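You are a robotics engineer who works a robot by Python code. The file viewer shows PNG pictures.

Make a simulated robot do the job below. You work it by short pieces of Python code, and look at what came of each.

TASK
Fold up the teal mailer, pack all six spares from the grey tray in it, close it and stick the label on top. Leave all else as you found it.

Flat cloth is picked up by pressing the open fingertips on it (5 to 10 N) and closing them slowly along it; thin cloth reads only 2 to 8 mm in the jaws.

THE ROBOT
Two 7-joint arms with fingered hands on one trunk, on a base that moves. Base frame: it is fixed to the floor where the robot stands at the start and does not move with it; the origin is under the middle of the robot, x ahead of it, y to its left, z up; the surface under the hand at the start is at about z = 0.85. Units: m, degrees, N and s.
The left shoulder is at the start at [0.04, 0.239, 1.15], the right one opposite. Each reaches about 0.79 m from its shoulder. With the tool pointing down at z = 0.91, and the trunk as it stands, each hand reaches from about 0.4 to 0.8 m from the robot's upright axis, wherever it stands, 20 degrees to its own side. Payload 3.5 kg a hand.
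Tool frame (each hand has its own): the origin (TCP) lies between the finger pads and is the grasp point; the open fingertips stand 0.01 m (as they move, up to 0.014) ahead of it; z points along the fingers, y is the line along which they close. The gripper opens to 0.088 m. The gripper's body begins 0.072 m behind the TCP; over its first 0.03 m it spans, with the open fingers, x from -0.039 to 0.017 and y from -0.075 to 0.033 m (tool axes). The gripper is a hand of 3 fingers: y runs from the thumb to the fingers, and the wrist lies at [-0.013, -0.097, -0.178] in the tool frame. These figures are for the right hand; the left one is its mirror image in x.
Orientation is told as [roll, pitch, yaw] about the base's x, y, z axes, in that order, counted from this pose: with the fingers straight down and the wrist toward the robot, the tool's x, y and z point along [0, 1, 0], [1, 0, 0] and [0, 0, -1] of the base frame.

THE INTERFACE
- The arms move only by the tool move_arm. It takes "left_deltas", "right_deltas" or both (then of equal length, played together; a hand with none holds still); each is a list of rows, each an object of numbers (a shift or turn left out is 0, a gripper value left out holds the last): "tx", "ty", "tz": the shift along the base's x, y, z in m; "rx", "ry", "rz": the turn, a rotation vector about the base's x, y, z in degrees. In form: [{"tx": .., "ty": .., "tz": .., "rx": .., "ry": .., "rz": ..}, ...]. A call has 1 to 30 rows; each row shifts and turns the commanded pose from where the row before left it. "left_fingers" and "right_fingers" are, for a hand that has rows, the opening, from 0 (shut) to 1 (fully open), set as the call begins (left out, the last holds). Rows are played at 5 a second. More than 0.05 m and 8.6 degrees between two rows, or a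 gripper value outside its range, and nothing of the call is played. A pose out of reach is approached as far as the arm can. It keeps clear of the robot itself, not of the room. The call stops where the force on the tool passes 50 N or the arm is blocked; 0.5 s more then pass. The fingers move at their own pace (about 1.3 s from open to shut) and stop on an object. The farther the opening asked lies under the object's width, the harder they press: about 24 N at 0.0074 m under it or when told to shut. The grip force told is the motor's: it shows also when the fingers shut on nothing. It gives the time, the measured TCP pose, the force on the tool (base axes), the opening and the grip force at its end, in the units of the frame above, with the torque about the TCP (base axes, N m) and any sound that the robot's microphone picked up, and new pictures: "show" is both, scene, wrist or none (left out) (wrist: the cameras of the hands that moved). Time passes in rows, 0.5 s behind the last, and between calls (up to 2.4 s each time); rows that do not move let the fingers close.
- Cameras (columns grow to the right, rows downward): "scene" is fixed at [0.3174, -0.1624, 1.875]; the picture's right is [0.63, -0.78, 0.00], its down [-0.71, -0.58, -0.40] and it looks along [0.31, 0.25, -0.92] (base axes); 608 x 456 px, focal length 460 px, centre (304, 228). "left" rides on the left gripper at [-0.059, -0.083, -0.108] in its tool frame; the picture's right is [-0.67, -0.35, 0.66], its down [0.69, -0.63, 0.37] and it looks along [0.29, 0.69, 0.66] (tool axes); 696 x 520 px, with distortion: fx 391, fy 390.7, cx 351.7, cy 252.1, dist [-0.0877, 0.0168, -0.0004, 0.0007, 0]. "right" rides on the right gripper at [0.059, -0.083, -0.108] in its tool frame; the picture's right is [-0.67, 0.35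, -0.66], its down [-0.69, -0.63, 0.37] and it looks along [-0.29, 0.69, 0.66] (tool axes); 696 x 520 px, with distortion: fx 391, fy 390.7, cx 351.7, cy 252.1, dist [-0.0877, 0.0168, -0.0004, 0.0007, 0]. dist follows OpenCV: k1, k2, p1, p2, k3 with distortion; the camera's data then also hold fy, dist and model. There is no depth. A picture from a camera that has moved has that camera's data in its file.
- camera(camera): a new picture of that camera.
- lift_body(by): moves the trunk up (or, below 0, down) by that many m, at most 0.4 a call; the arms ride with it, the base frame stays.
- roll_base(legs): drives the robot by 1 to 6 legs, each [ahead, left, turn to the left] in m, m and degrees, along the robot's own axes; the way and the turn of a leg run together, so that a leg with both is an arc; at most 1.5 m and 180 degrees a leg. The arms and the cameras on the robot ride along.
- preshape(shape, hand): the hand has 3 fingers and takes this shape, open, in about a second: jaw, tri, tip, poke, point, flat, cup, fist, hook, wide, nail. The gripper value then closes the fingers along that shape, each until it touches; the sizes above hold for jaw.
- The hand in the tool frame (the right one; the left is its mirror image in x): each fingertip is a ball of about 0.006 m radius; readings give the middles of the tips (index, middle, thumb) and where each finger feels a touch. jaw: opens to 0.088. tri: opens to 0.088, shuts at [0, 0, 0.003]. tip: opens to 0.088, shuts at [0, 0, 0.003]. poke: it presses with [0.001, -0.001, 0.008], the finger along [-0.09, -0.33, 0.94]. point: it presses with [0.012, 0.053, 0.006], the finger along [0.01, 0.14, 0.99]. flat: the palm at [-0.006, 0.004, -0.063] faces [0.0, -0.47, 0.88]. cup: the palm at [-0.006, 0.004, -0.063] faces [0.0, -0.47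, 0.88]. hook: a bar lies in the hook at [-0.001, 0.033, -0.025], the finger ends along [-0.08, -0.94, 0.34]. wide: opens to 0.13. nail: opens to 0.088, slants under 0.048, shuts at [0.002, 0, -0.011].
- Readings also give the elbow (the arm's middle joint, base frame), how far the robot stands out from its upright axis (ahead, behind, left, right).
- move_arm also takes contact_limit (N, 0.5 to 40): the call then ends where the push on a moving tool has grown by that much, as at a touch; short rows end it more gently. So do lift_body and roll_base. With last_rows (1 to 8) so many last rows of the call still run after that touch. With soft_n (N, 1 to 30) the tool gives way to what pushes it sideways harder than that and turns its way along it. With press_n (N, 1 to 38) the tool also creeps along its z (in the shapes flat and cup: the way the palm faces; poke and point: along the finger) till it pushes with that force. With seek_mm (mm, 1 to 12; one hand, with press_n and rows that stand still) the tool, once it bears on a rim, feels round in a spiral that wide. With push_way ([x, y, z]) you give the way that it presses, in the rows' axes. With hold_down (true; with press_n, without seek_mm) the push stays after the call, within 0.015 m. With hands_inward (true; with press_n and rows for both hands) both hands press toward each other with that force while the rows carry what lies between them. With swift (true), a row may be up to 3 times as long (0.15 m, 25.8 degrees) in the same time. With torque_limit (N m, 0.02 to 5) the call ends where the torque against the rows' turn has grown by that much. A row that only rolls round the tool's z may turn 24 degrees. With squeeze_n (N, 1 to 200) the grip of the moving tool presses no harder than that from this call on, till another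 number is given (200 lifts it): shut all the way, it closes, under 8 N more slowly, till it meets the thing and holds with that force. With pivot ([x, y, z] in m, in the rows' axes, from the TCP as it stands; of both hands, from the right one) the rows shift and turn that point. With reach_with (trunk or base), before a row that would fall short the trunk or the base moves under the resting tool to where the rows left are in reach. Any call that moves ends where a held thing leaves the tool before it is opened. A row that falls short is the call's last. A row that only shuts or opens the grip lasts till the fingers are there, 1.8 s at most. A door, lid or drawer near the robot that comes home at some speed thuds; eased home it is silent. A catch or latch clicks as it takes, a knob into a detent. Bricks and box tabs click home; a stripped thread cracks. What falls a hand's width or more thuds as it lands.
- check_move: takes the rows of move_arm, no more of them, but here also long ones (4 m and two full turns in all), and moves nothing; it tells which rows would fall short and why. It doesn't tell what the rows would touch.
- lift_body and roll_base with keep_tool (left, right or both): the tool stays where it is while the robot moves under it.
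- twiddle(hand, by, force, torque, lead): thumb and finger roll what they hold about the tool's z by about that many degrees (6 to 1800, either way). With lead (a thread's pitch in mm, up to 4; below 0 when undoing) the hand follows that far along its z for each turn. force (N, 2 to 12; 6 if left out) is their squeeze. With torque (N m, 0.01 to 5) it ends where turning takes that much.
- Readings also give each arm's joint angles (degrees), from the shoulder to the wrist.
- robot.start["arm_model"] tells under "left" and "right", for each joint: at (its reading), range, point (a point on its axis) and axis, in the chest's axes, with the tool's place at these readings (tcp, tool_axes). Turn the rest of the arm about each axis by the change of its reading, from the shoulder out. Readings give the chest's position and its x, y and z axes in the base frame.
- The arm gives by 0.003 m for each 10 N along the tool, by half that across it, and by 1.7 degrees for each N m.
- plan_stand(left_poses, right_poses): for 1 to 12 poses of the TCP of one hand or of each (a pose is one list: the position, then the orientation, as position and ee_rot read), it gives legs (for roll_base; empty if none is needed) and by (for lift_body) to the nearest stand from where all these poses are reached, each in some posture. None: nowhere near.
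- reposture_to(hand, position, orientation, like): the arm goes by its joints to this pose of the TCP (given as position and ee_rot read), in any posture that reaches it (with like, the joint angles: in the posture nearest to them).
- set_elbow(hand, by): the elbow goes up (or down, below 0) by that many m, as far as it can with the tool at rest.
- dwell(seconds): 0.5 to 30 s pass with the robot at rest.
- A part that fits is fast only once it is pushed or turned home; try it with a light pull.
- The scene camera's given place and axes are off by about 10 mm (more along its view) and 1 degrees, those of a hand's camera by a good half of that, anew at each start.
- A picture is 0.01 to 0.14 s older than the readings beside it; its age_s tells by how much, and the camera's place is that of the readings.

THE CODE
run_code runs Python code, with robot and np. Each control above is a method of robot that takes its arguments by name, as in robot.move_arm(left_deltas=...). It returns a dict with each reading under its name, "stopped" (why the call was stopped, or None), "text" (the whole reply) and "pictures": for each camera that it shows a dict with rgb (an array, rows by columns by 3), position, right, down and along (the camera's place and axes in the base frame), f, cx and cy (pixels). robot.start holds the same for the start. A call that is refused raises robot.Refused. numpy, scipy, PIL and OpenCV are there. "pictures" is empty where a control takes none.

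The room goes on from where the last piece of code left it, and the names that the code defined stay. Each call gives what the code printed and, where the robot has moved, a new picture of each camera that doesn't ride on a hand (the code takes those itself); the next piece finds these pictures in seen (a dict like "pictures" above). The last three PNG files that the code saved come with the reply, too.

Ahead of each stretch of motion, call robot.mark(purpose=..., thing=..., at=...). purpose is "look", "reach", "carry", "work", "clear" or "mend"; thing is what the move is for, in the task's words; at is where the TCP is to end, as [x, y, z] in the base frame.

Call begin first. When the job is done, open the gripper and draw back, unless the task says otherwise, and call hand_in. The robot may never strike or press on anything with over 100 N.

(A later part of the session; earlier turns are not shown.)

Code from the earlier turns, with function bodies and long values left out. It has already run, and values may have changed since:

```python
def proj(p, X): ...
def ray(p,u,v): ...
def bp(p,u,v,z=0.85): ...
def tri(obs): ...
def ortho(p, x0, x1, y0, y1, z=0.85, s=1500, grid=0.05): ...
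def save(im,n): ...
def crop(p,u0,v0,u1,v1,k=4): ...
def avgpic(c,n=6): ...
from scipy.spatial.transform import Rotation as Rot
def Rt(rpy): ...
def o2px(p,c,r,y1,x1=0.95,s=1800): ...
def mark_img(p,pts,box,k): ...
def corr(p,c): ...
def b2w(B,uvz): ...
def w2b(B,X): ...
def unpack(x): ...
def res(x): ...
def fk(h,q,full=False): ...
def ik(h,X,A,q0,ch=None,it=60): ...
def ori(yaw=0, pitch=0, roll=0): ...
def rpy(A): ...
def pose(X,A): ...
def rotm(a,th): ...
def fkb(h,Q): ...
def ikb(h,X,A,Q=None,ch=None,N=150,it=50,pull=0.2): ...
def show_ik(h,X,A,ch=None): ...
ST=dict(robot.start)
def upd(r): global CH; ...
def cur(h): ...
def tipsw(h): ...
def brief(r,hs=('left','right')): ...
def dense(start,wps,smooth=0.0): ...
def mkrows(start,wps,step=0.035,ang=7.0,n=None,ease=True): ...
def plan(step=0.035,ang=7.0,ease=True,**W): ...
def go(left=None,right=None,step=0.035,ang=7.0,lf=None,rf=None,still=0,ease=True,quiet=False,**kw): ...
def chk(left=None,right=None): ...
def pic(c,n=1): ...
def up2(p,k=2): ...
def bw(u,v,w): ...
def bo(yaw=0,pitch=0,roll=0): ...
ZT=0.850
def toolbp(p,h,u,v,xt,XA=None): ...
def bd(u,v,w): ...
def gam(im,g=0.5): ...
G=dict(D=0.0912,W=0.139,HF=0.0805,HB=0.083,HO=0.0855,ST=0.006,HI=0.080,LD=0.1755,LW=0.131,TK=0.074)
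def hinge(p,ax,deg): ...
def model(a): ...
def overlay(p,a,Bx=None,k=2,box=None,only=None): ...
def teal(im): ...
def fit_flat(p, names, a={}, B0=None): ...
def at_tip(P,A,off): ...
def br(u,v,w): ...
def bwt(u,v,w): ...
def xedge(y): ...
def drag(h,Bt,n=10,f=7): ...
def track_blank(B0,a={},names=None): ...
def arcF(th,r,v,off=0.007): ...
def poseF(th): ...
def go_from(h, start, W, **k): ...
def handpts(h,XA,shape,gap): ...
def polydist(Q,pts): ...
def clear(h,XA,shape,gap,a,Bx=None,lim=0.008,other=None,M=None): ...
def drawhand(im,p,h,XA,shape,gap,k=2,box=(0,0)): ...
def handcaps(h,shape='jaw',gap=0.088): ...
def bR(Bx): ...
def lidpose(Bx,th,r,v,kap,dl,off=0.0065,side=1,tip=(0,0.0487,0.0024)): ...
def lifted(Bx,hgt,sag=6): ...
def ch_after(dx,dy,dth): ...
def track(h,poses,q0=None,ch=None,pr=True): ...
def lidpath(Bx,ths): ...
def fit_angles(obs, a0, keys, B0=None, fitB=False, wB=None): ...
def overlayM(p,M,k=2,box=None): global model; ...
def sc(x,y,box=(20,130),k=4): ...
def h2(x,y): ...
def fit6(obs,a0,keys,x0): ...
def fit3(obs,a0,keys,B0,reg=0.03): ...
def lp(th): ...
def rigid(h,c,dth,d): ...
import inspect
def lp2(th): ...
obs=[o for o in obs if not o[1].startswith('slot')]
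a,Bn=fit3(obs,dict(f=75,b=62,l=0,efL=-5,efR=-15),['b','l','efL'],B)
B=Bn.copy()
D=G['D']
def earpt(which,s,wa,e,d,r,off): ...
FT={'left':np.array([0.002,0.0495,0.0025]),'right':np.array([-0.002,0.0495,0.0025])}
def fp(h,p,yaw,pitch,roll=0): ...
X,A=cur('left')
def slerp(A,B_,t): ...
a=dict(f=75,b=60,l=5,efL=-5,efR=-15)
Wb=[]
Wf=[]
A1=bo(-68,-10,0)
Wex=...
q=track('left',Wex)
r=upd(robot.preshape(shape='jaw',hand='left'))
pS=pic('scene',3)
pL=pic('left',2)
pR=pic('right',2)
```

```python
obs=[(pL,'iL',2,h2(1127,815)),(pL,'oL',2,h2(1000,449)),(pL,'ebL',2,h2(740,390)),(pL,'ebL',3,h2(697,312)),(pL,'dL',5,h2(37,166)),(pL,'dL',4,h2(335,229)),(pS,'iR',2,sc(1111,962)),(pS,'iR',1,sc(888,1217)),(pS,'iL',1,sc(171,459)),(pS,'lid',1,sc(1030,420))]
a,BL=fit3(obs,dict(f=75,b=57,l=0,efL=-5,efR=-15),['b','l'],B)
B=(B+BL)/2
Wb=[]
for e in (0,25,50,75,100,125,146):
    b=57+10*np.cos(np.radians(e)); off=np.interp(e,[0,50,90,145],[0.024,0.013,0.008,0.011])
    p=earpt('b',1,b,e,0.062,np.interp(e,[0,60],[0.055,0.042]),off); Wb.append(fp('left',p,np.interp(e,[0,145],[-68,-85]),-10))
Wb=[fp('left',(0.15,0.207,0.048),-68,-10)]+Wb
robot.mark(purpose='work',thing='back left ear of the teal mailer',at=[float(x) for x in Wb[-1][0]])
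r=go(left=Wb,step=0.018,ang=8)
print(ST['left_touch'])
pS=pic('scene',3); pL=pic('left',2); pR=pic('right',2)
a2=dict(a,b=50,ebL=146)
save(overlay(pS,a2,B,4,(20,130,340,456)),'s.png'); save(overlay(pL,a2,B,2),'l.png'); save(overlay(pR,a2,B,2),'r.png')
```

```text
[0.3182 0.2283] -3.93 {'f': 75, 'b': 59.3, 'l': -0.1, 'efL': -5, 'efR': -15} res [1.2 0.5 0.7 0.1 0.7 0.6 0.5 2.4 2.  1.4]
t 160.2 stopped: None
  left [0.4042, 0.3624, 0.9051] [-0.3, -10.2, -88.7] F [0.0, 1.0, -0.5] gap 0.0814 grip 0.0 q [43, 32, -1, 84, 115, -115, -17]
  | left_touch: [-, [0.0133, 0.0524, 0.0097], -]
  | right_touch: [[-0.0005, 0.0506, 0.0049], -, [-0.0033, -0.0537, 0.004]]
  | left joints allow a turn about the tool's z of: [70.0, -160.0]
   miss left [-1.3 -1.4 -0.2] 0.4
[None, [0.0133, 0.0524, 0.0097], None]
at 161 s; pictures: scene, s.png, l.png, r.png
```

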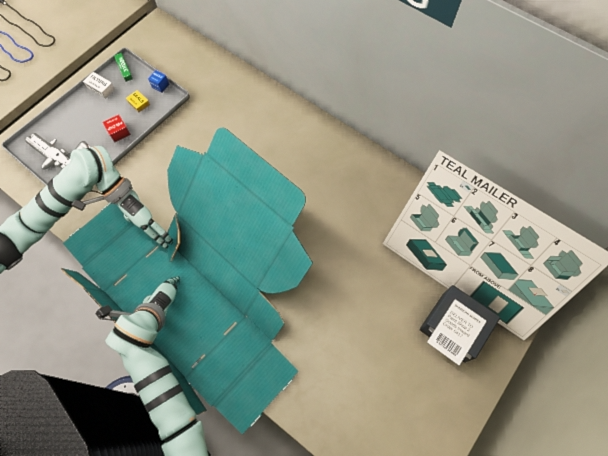

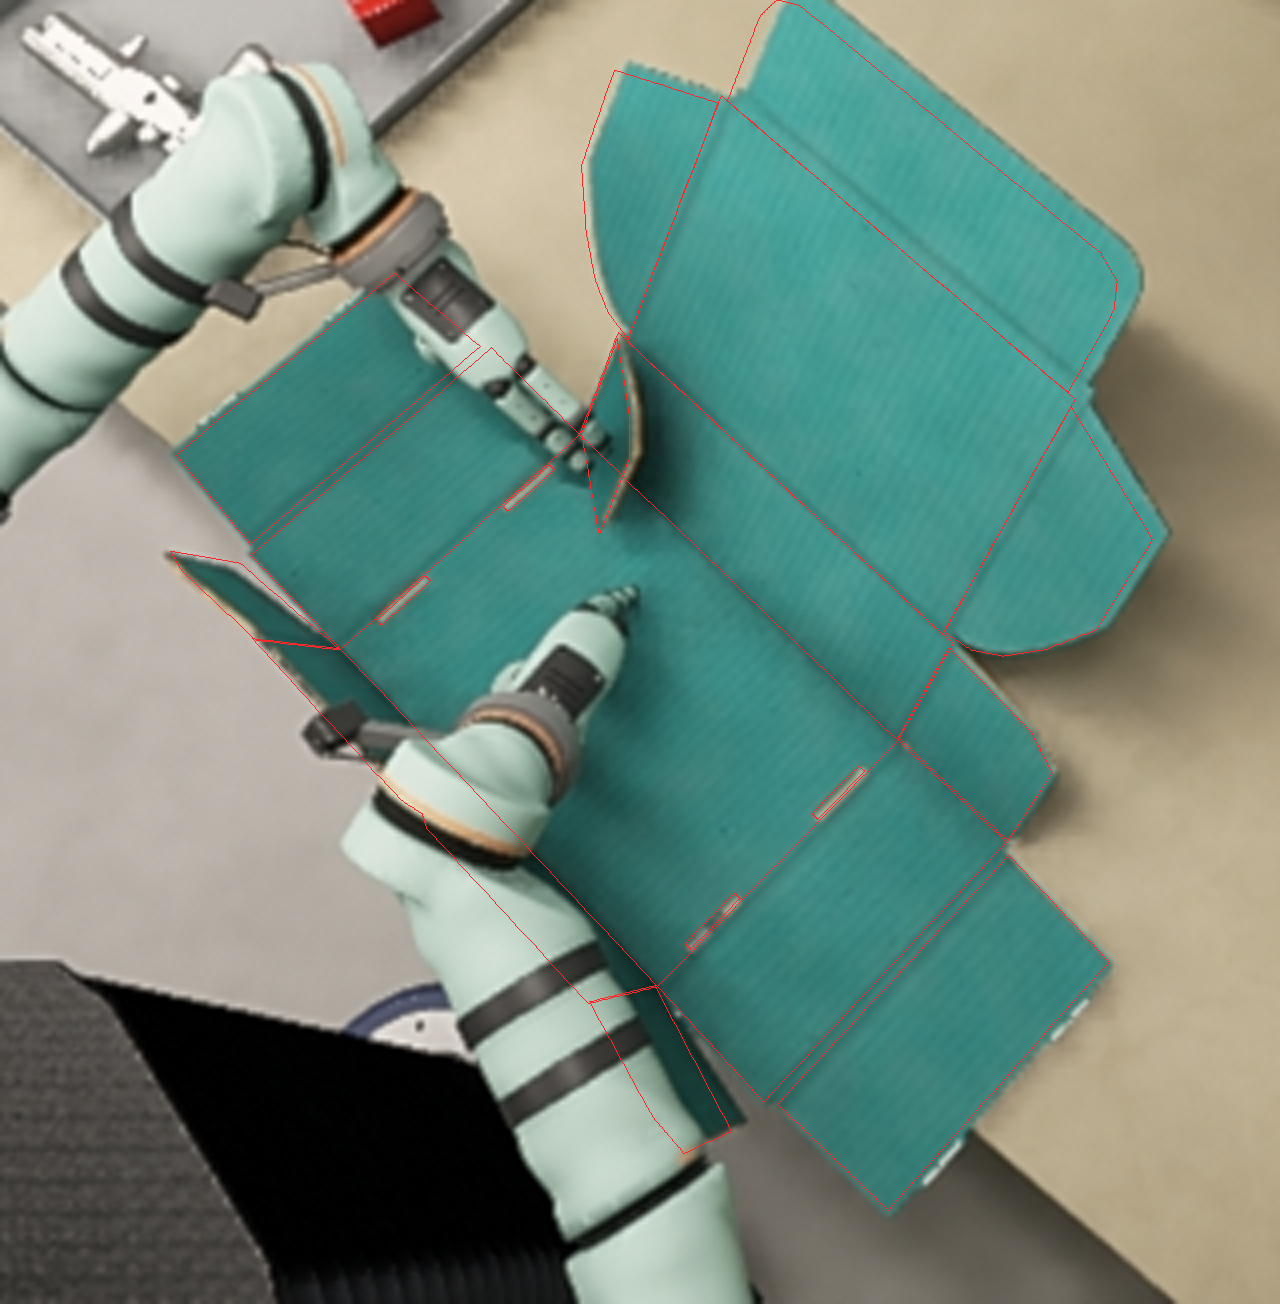

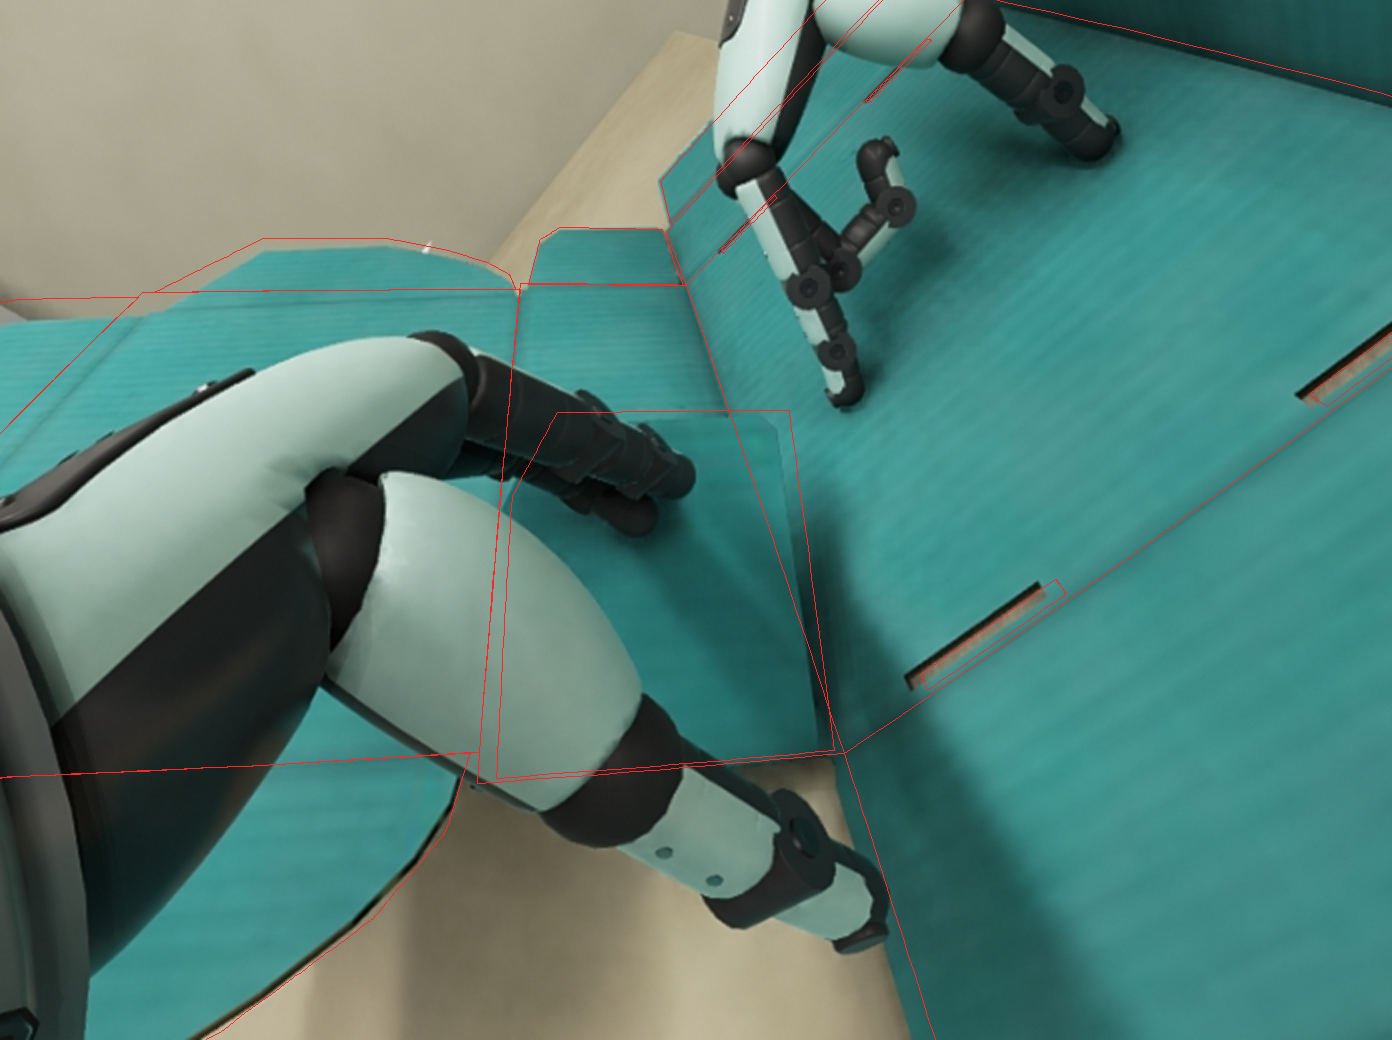

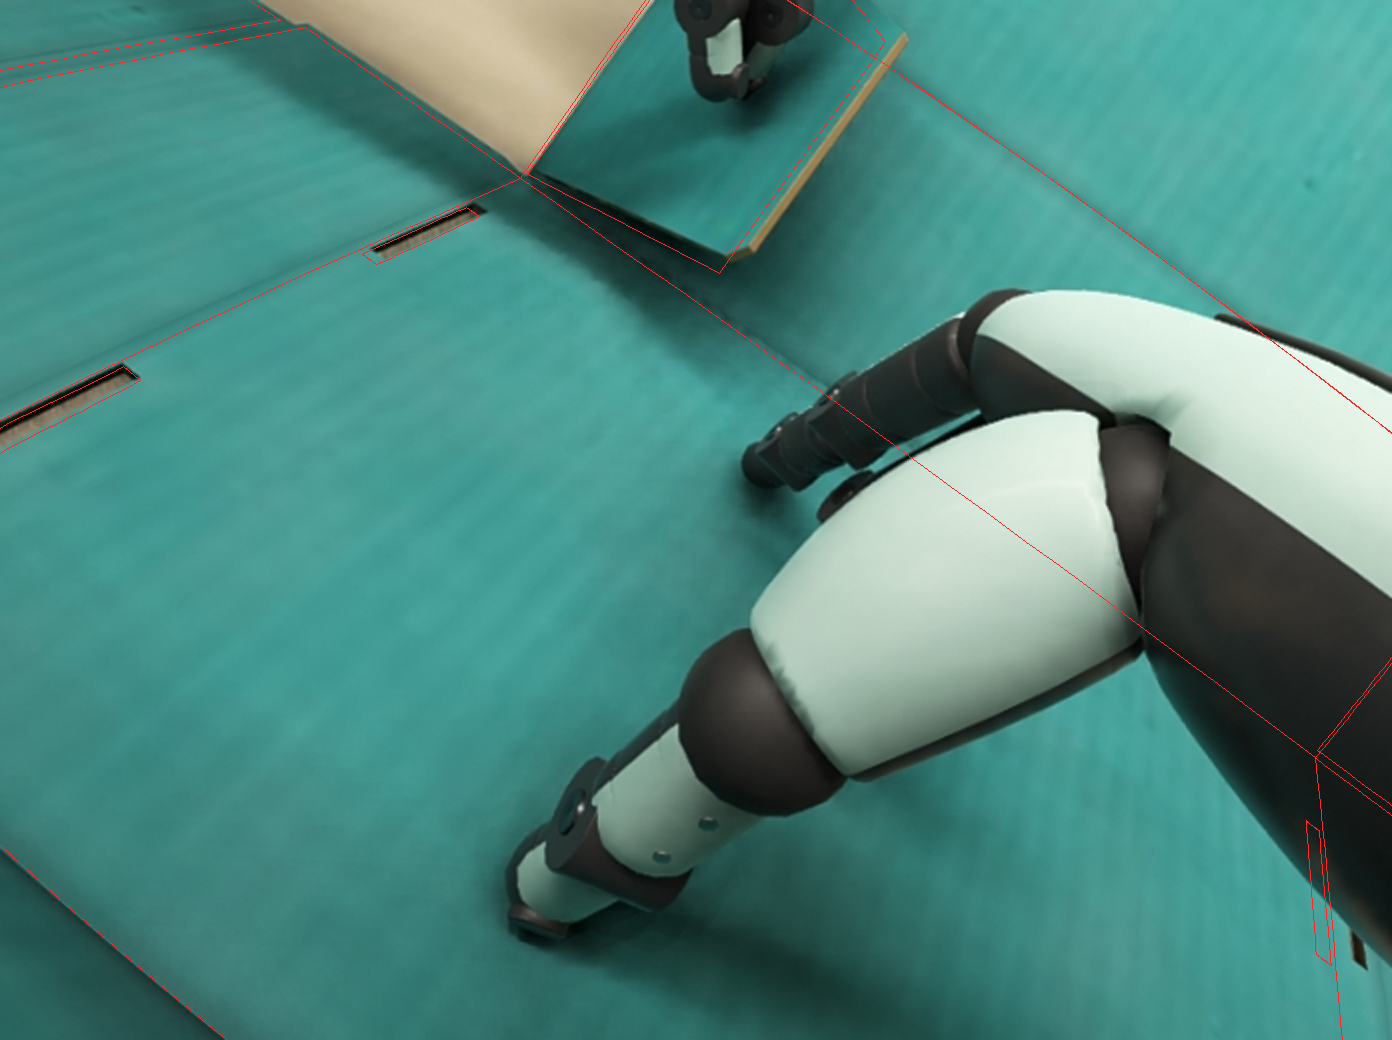

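```python
Wt=[fp('left',(0.055,0.125,0.066),-83,-10),fp('left',(0.02,0.175,0.063),-80,-10),fp('left',(-0.055,0.243,0.056),-76,-10),fp('left',(-0.112,0.247,0.052),-73,-10),fp('left',(-0.132,0.215,0.05),-72,-10)]
Wf=[]
for e in (0,25,50,75,100,125,148):
    f=75+10*np.cos(np.radians(e)); off=np.interp(e,[0,50,90,145],[0.02,0.015,0.009,0.011])
    p=earpt('f',1,f,e,0.062,np.interp(e,[0,60],[0.05,0.042]),off); Wf.append(fp('left',p,np.interp(e,[0,145],[-72,-88]),-10))
q=track('left',Wt+Wf)
for P in mkrows(cur('left'),Wt,0.02,10)[1]: print(clear('left',P,'jaw',0.088,dict(a,ebL=78),lim=0.008),end=' | ')
robot.mark(purpose='reach',thing='front left ear of the teal mailer',at=[float(x) for x in Wt[-1][0]])
r=go(left=Wt,step=0.03,ang=8)
robot.mark(purpose='work',thing='front left ear of the teal mailer',at=[float(x) for x in Wf[-1][0]])
r=go(left=Wf,step=0.018,ang=8)
pS=pic('scene',3); pL=pic('left',2); pR=pic('right',2)
a2=dict(a,b=58,ebL=78,efL=148,f=68)
save(overlay(pS,a2,B,4,(20,130,340,456)),'s.png'); save(overlay(pL,a2,B,2),'l.png'); save(overlay(pR,a2,B,2),'r.png')
```

```text
[0.375 0.398 0.91 ] [  36   39    0   92  119 -112  -16] err 0.0 mar 45 elb [0.13 0.61 0.95] d 0.472
   [0.341 0.45  0.907] [  25   45    5  100  123 -110  -17] err 0.0 mar 41 elb [0.09 0.65 0.95] d 0.441
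   [0.267 0.522 0.9  ] [   4   51   18  112  129 -106  -21] err 0.0 mar 32 elb [-0.01  0.71  0.96] d 0.39
   [0.208 0.529 0.896] [ -10   49   26  123  128 -102  -21] err 0.0 mar 21 elb [-0.07  0.72  0.96] d 0.339
   [0.185 0.498 0.894] [-12  46  24 131 123 -98 -17] err 0.0 mar 13 elb [-0.09  0.71  0.95] d 0.303
   [0.201 0.482 0.893] [ -8  47  20 130 119 -96 -15] err 0.0 mar 14 elb [-0.07  0.71  0.95] d 0.309
   [0.233 0.482 0.892] [ -1  50  15 123 122 -97 -18] err 0.0 mar 21 elb [-0.03  0.71  0.96] d 0.343
   [0.26  0.469 0.893] [  6  51  10 118 122 -98 -19] err 0.0 mar 26 elb [0.   0.7  0.96] d 0.368
   [0.276 0.444 0.898] [ 13  51   4 115 122 -98 -18] err 0.0 mar 29 elb [0.03 0.69 0.96] d 0.381
   [0.278 0.416 0.903] [ 18  50   0 115 121 -97 -16] err 0.0 mar 29 elb [0.05 0.68 0.96] d 0.381
   [0.269 0.391 0.904] [ 20  49  -4 117 119 -97 -14] err 0.0 mar 27 elb [0.06 0.68 0.96] d 0.374
   [0.253 0.373 0.9  ] [ 20  48  -7 120 118 -96 -13] err 0.0 mar 24 elb [0.07 0.67 0.95] d 0.363
{} | {} | {} | {'idx/ebL': 4, 'itip/ebL': 6, 'mtip/ebL': 3, 'mid/ebL': 1} | {'idx/ebL': 4, 'itip/ebL': -2, 'mtip/ebL': -5, 'mid/ebL': -5} | {'mid/ebL': 6, 'mtip/ebL': 7} | {} | {} | {} | {} | {} | {} | {} | {} | {'mid/efL': 6, 'mtip/efL': 7} | {'mid/efL': -5, 'mtip/efL': -4} | {'mid/efL': 0, 'mtip/efL': 2} | t 163.5 stopped: None
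  left [0.1858, 0.5001, 0.8951] [0.7, -10.0, -75.7] F [-1.2, 5.7, 0.4] gap 0.0783 grip 0.0 q [-9, 38, 27, 132, 125, -111, -10]
  | left_touch: [-, [0.005, 0.0491, 0.0018], -]
  | right_touch: [[-0.0018, 0.0515, 0.0054], -, [-0.0037, -0.0526, 0.0038]]
  | left joints allow a turn about the tool's z of: [190.0, -30.0]
   miss left [0.8 2.  1.2] 0.7
t 166.5 stopped: None
  left [0.2553, 0.3758, 0.9051] [0.1, -9.2, -91.5] F [11.0, 8.1, 16.5] gap 0.0806 grip 0.1 q [21, 38, 0, 120, 119, -113, -4]
  | left_touch: [[-0.0002, 0.0358, 0.0075], [0.0078, 0.0563, -0.0244], -]
  | right_touch: [[-0.0007, 0.0501, 0.0058], -, [-0.0062, -0.0533, 0.0036]]
  | left joints allow a turn about the tool's z of: [230.0, -120.0]
   miss left [2.3 3.2 4.9] 0.9
at 167 s; pictures: scene, s.png, l.png, r.png
```

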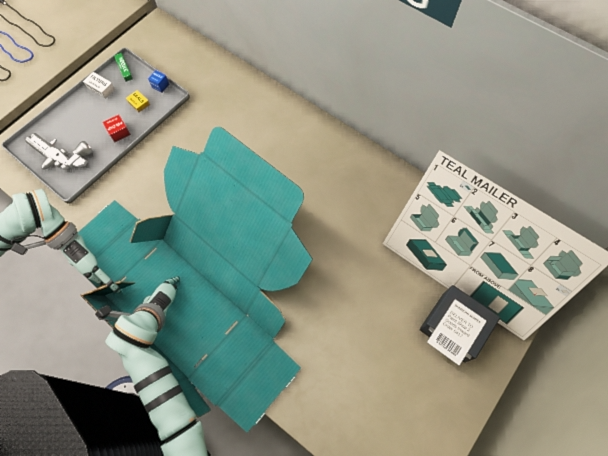

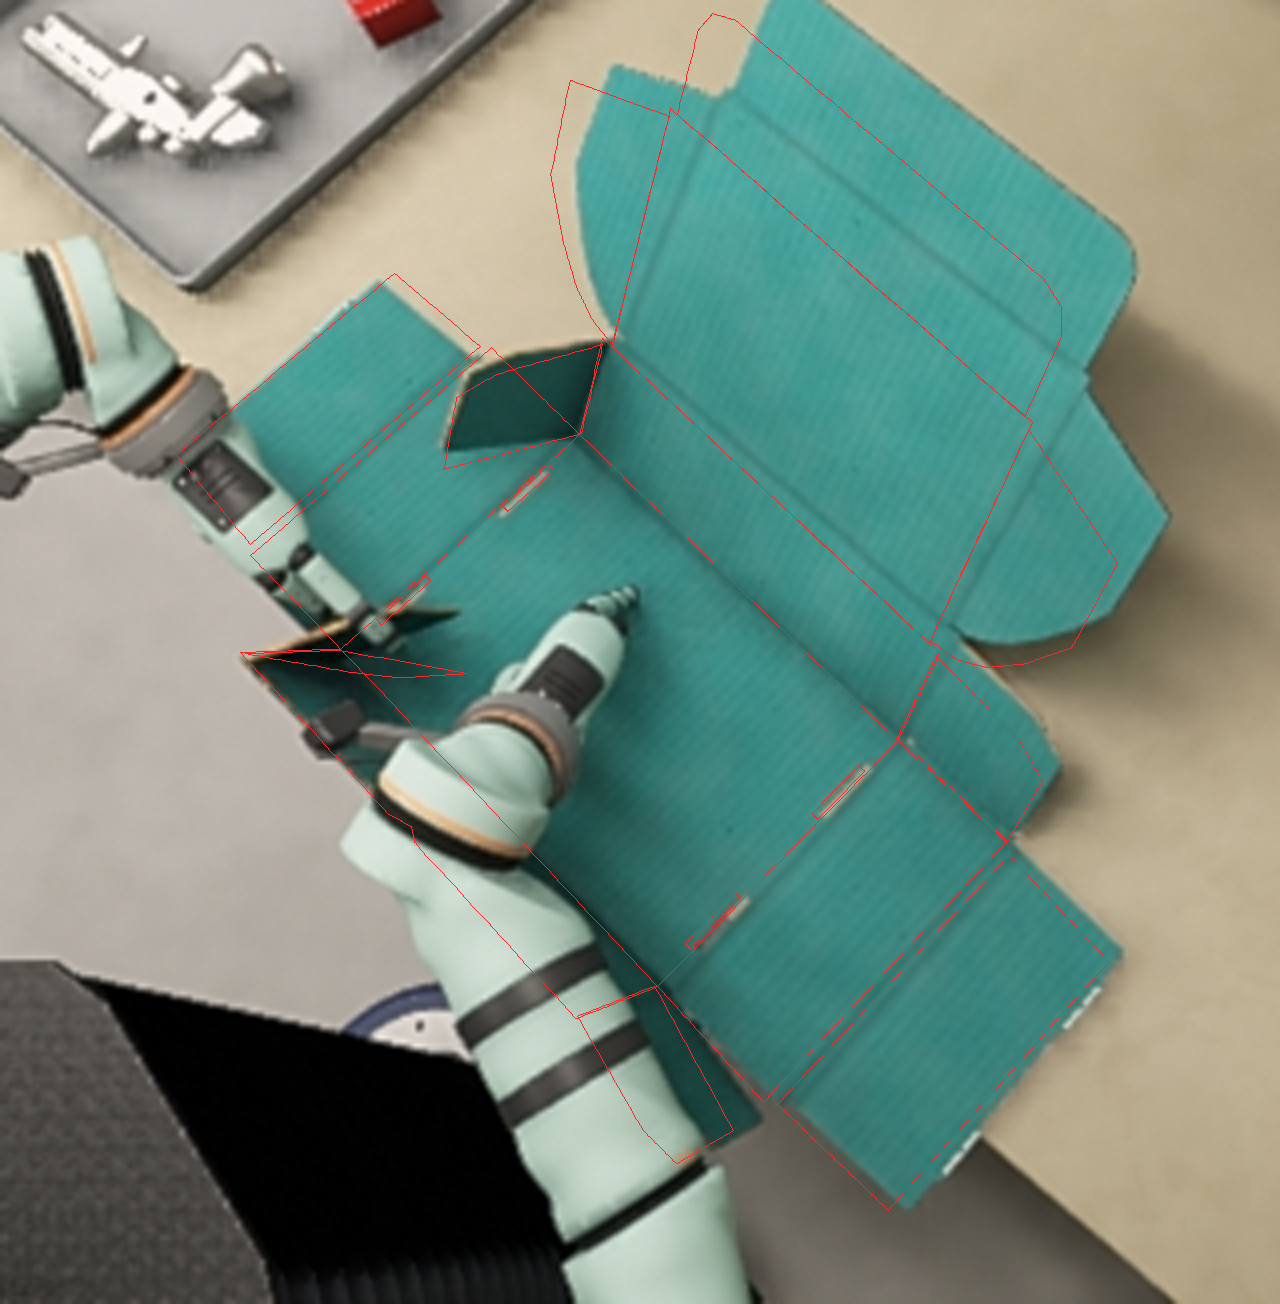

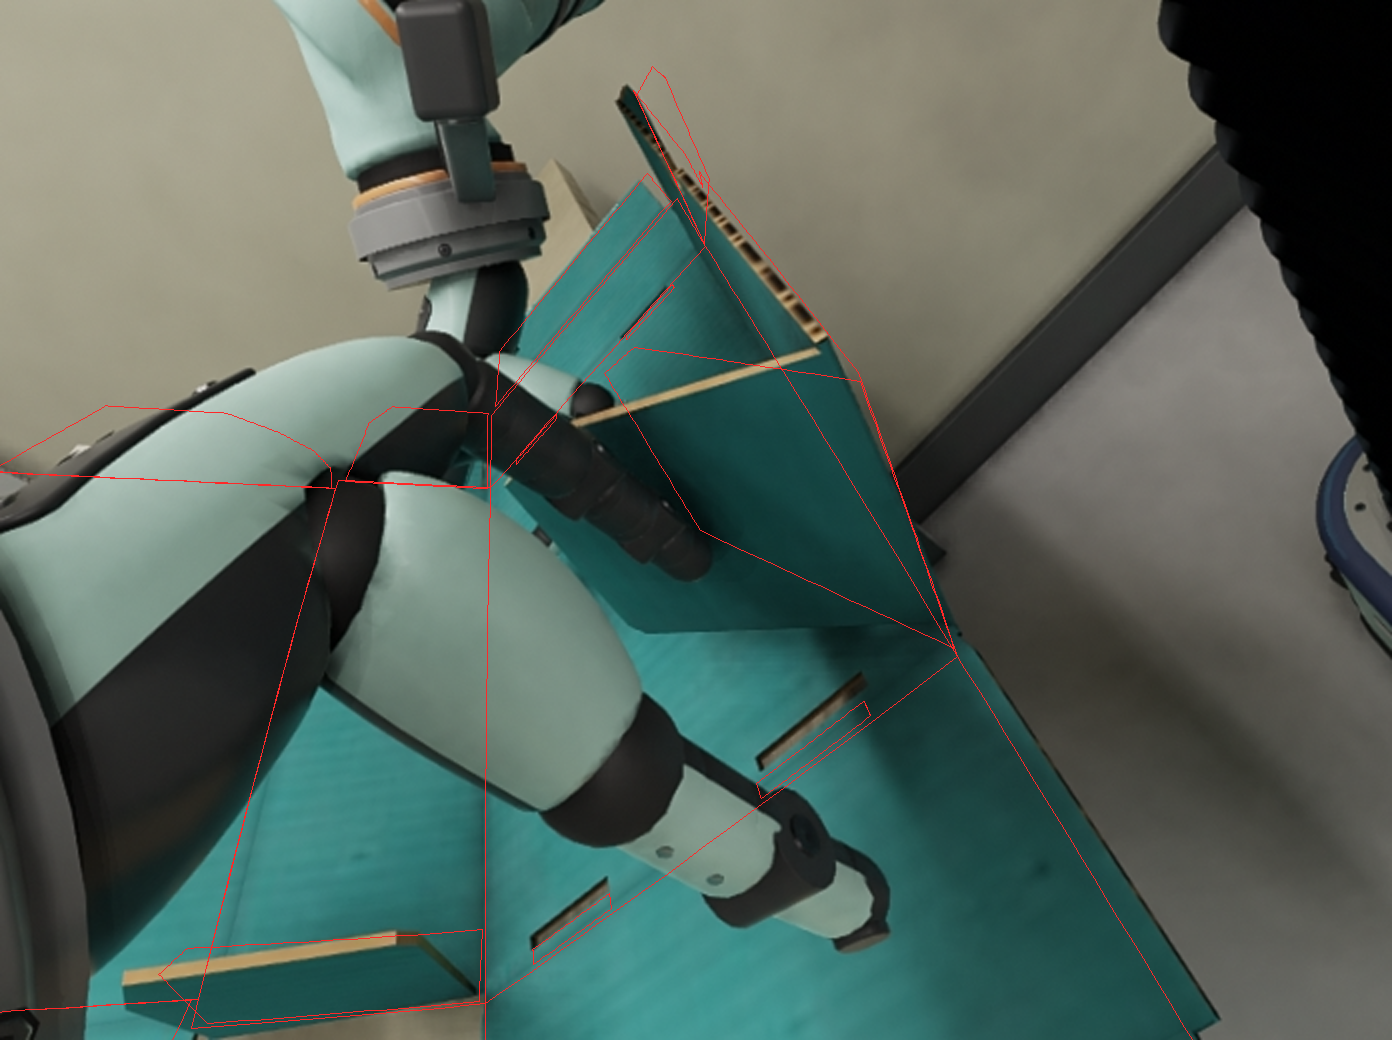

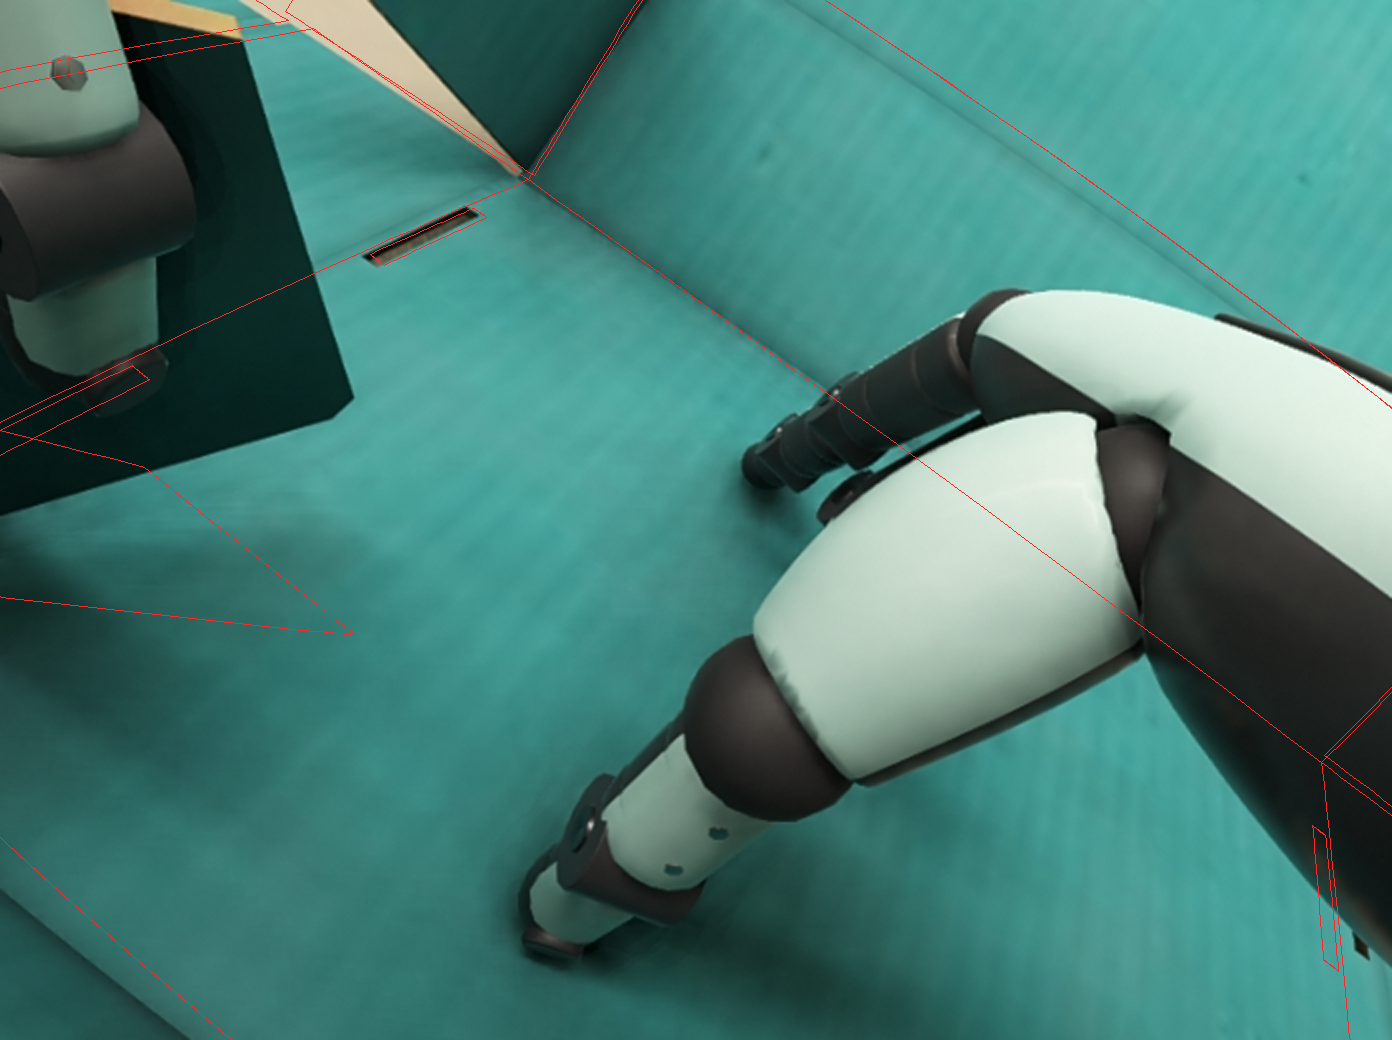

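```python
p0=w2b(B,Wf[-1][0]+Wf[-1][1]@FT['left'])-[0,0,ZT]; print(p0)
W=[fp('left',p0+[0.003,0.008,0.014],-88,-10),fp('left',p0+[0.002,0.018,0.036],-88,-10),fp('left',p0+[-0.002,0.028,0.056],-86,-12),fp('left',p0+[-0.02,0.07,0.064],-80,-18)]
robot.mark(purpose='mend',thing='front left ear of the teal mailer',at=[float(x) for x in W[-1][0]])
r=go_from('left',Wf[-1],W,step=0.018)
pS=pic('scene',3); pL=pic('left',2); pR=pic('right',2)
a2=dict(a,b=51,ebL=78,efL=65,f=72)
save(overlay(pS,a2,B,4,(20,130,340,456)),'s.png'); save(overlay(pL,a2,B,2),'l.png'); save(overlay(pR,a2,B,2),'r.png')
```

```text
[-0.06924379  0.09125013  0.05632969]
t 168.9 stopped: None
  left [0.2306, 0.4422, 0.9564] [-0.6, -17.9, -83.6] F [0.3, -0.3, 0.1] gap 0.0823 grip 0.0 q [9, 43, 19, 126, 133, -110, -4]
  | right_touch: [[-0.0006, 0.048, 0.006], -, [-0.0073, -0.0515, 0.0042]]
  | left joints allow a turn about the tool's z of: [60.0, -50.0]
   miss [-0.4  0.3 -1. ]
at 169 s; pictures: scene, s.png, l.png, r.png
```

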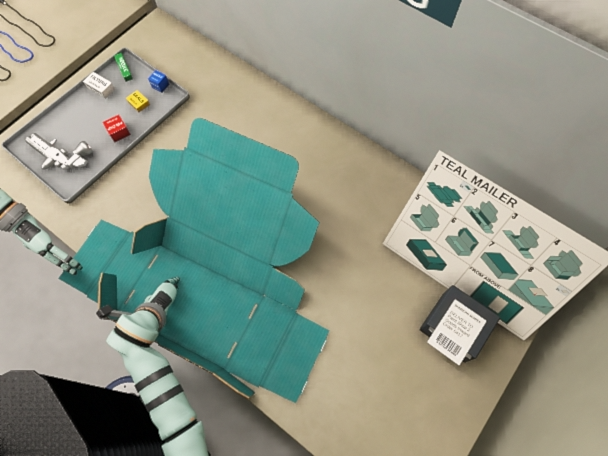

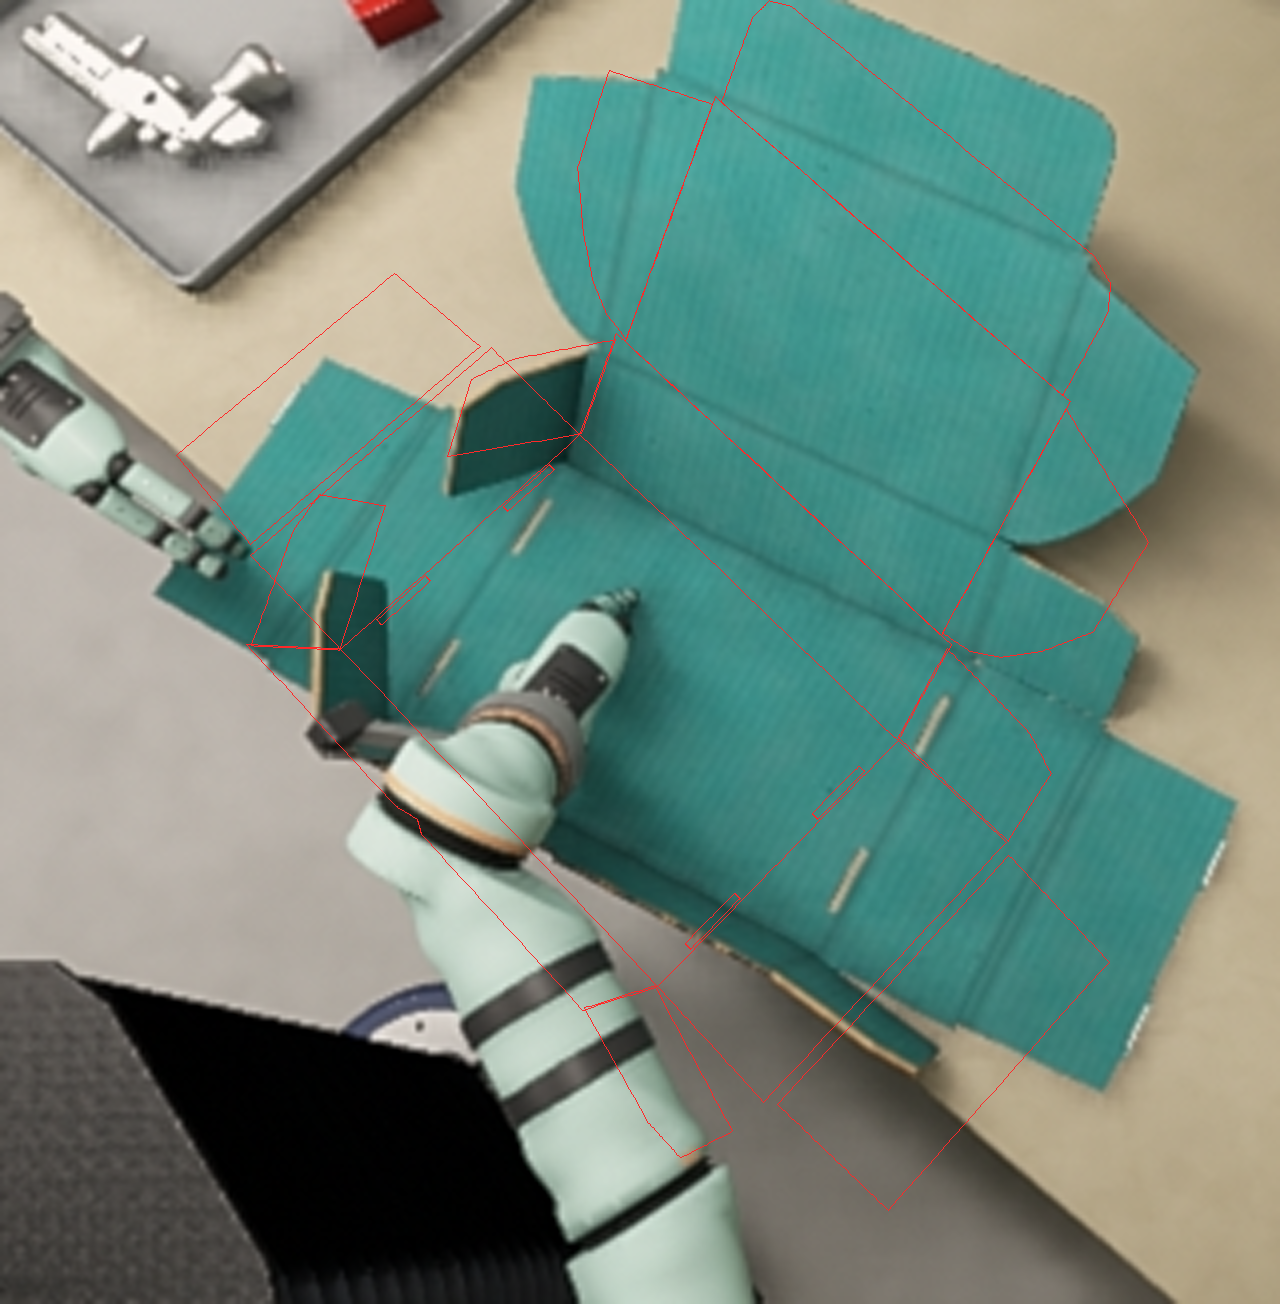

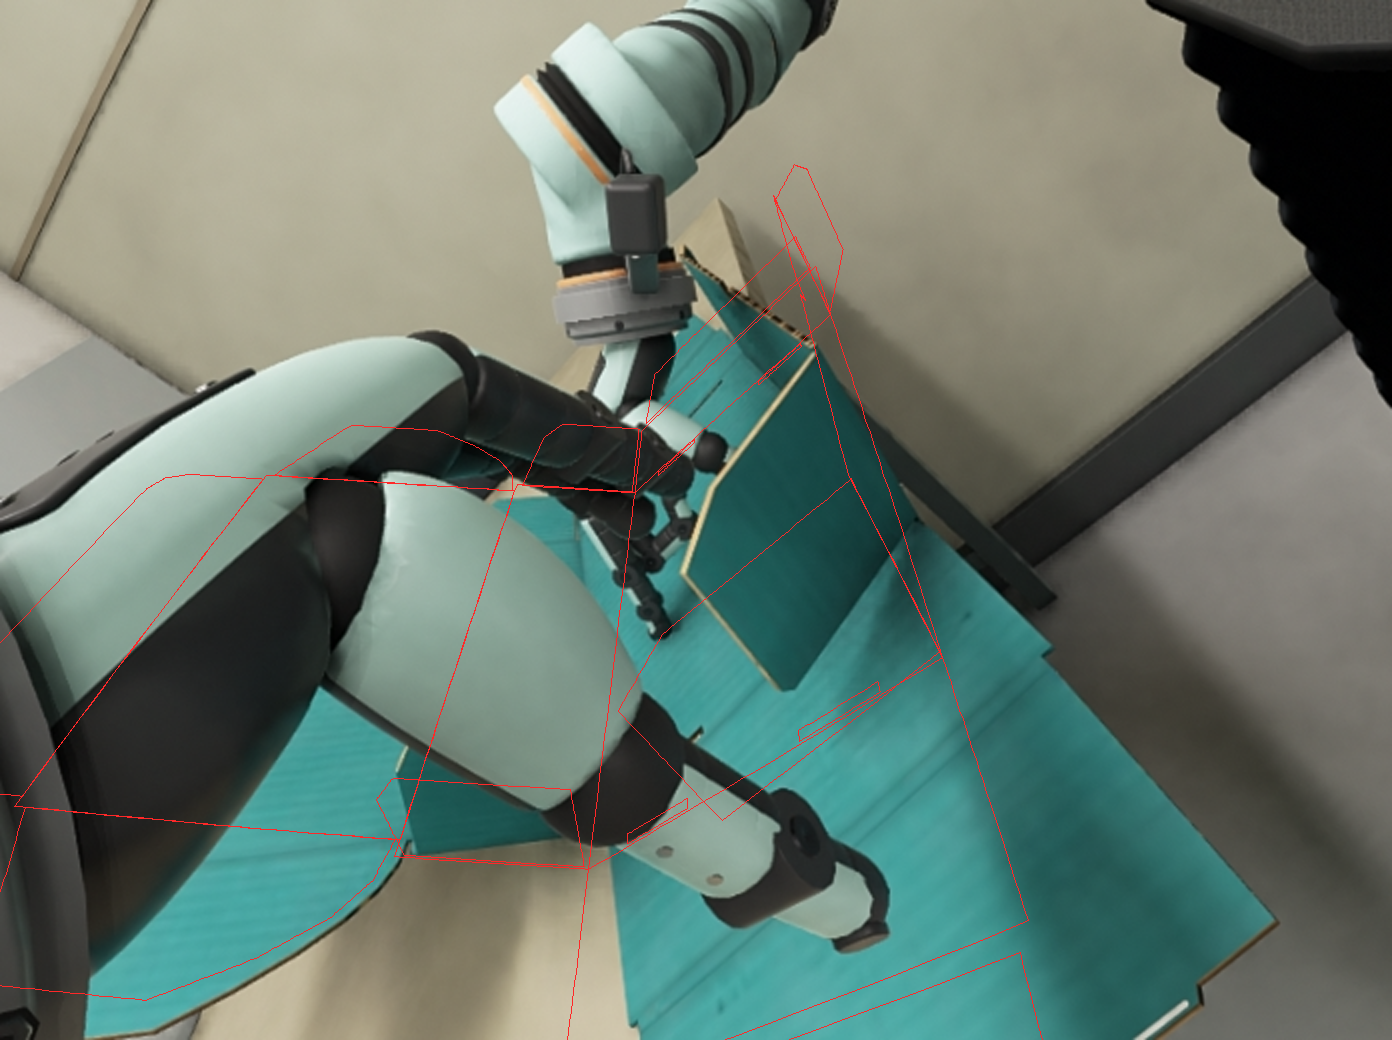

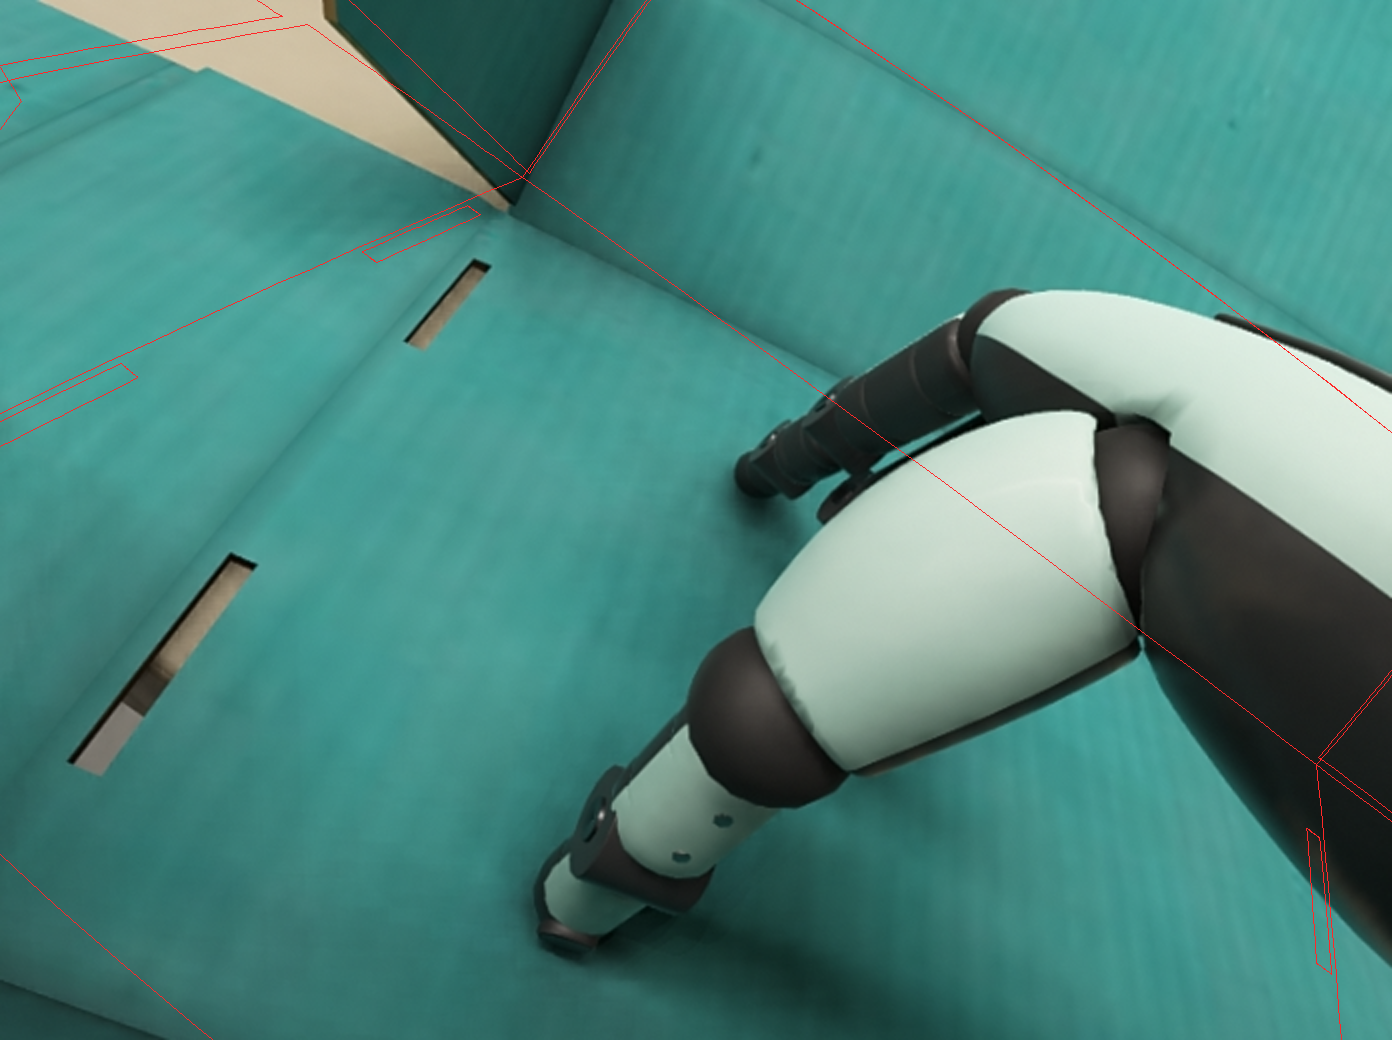

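```python
obs=[(pS,'iL',2,sc(326,358)),(pS,'iL',1,sc(155,594)),(pS,'iR',2,sc(1238,801)),(pS,'iR',1,sc(1103,1091)),(pS,'lid',2,sc(660,72)),(pS,'lid',1,sc(1092,255)),(pS,'dL',5,sc(534,77)),(pS,'dR',5,sc(1197,370)),(pS,'ebL',2,sc(459,407)),(pS,'ebL',1,sc(448,494)),
(pL,'iL',1,h2(1276,922)),(pL,'oL',1,h2(1052,651)),(pL,'efL',2,h2(684,573)),(pL,'efL',3,h2(711,488)),(pL,'efL',4,h2(813,354)),(pL,'front',5,h2(815,346)),(pR,'oL',2,h2(206,67)),(pS,'efR',2,sc(917,1072))]
a,Bn=fit3(obs,dict(f=72,b=51,l=0,efL=62,efR=-15,ebL=78),['f','b','l','efL','ebL','efR'],np.array([0.32,0.22,np.radians(14)]))
save(overlay(pS,a,Bn,4,(20,130,340,456)),'s.png'); save(overlay(pL,a,Bn,2),'l.png'); save(overlay(pR,a,Bn,2),'r.png')
print(w2b(Bn,tipsw('right')), w2b(Bn,tipsw('left')))
for v in (0.31,0.225,0.139,0,-0.139,-0.225,-0.31):
    P=b2w(Bn,[-D,v,0]); print(v,P.round(3),'overhang',round((xedge(P[1])-P[0])*1000))
print(ST['right_force'],ST['right_position'])
```

```text
[0.3416 0.1961] 12.93 {'f': 75.5, 'b': 47.1, 'l': -1.6, 'efL': 61.3, 'efR': -9.4, 'ebL': 73.1} res [0.9 1.6 0.6 1.4 0.2 0.9 1.3 0.8 0.3 0.5 0.5 0.8 0.1 1.2 1.8 1.2 1.6 0.8]
[[ 0.03589224  0.0541654   0.85697614]
 [-0.01894406  0.04231387  0.89402328]
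 [-0.05945923  0.06775721  0.85664552]] [[-0.062907    0.21735467  0.9707303 ]
 [-0.04902143  0.21487759  0.96865303]
 [-0.04745574  0.31096824  0.94007075]]
0.31 [0.183 0.478 0.   ] overhang 75
0.225 [0.202 0.395 0.   ] overhang 58
0.139 [0.222 0.311 0.   ] overhang 40
0 [0.253 0.176 0.   ] overhang 12
-0.139 [0.284 0.04  0.   ] overhang -16
-0.225 [ 0.303 -0.044  0.   ] overhang -34
-0.31 [ 0.322 -0.126  0.   ] overhang -51
[4.4, -2.7, 16.0] [0.316, 0.2536, 0.8585]
at 169 s; pictures: s.png, l.png, r.png
```

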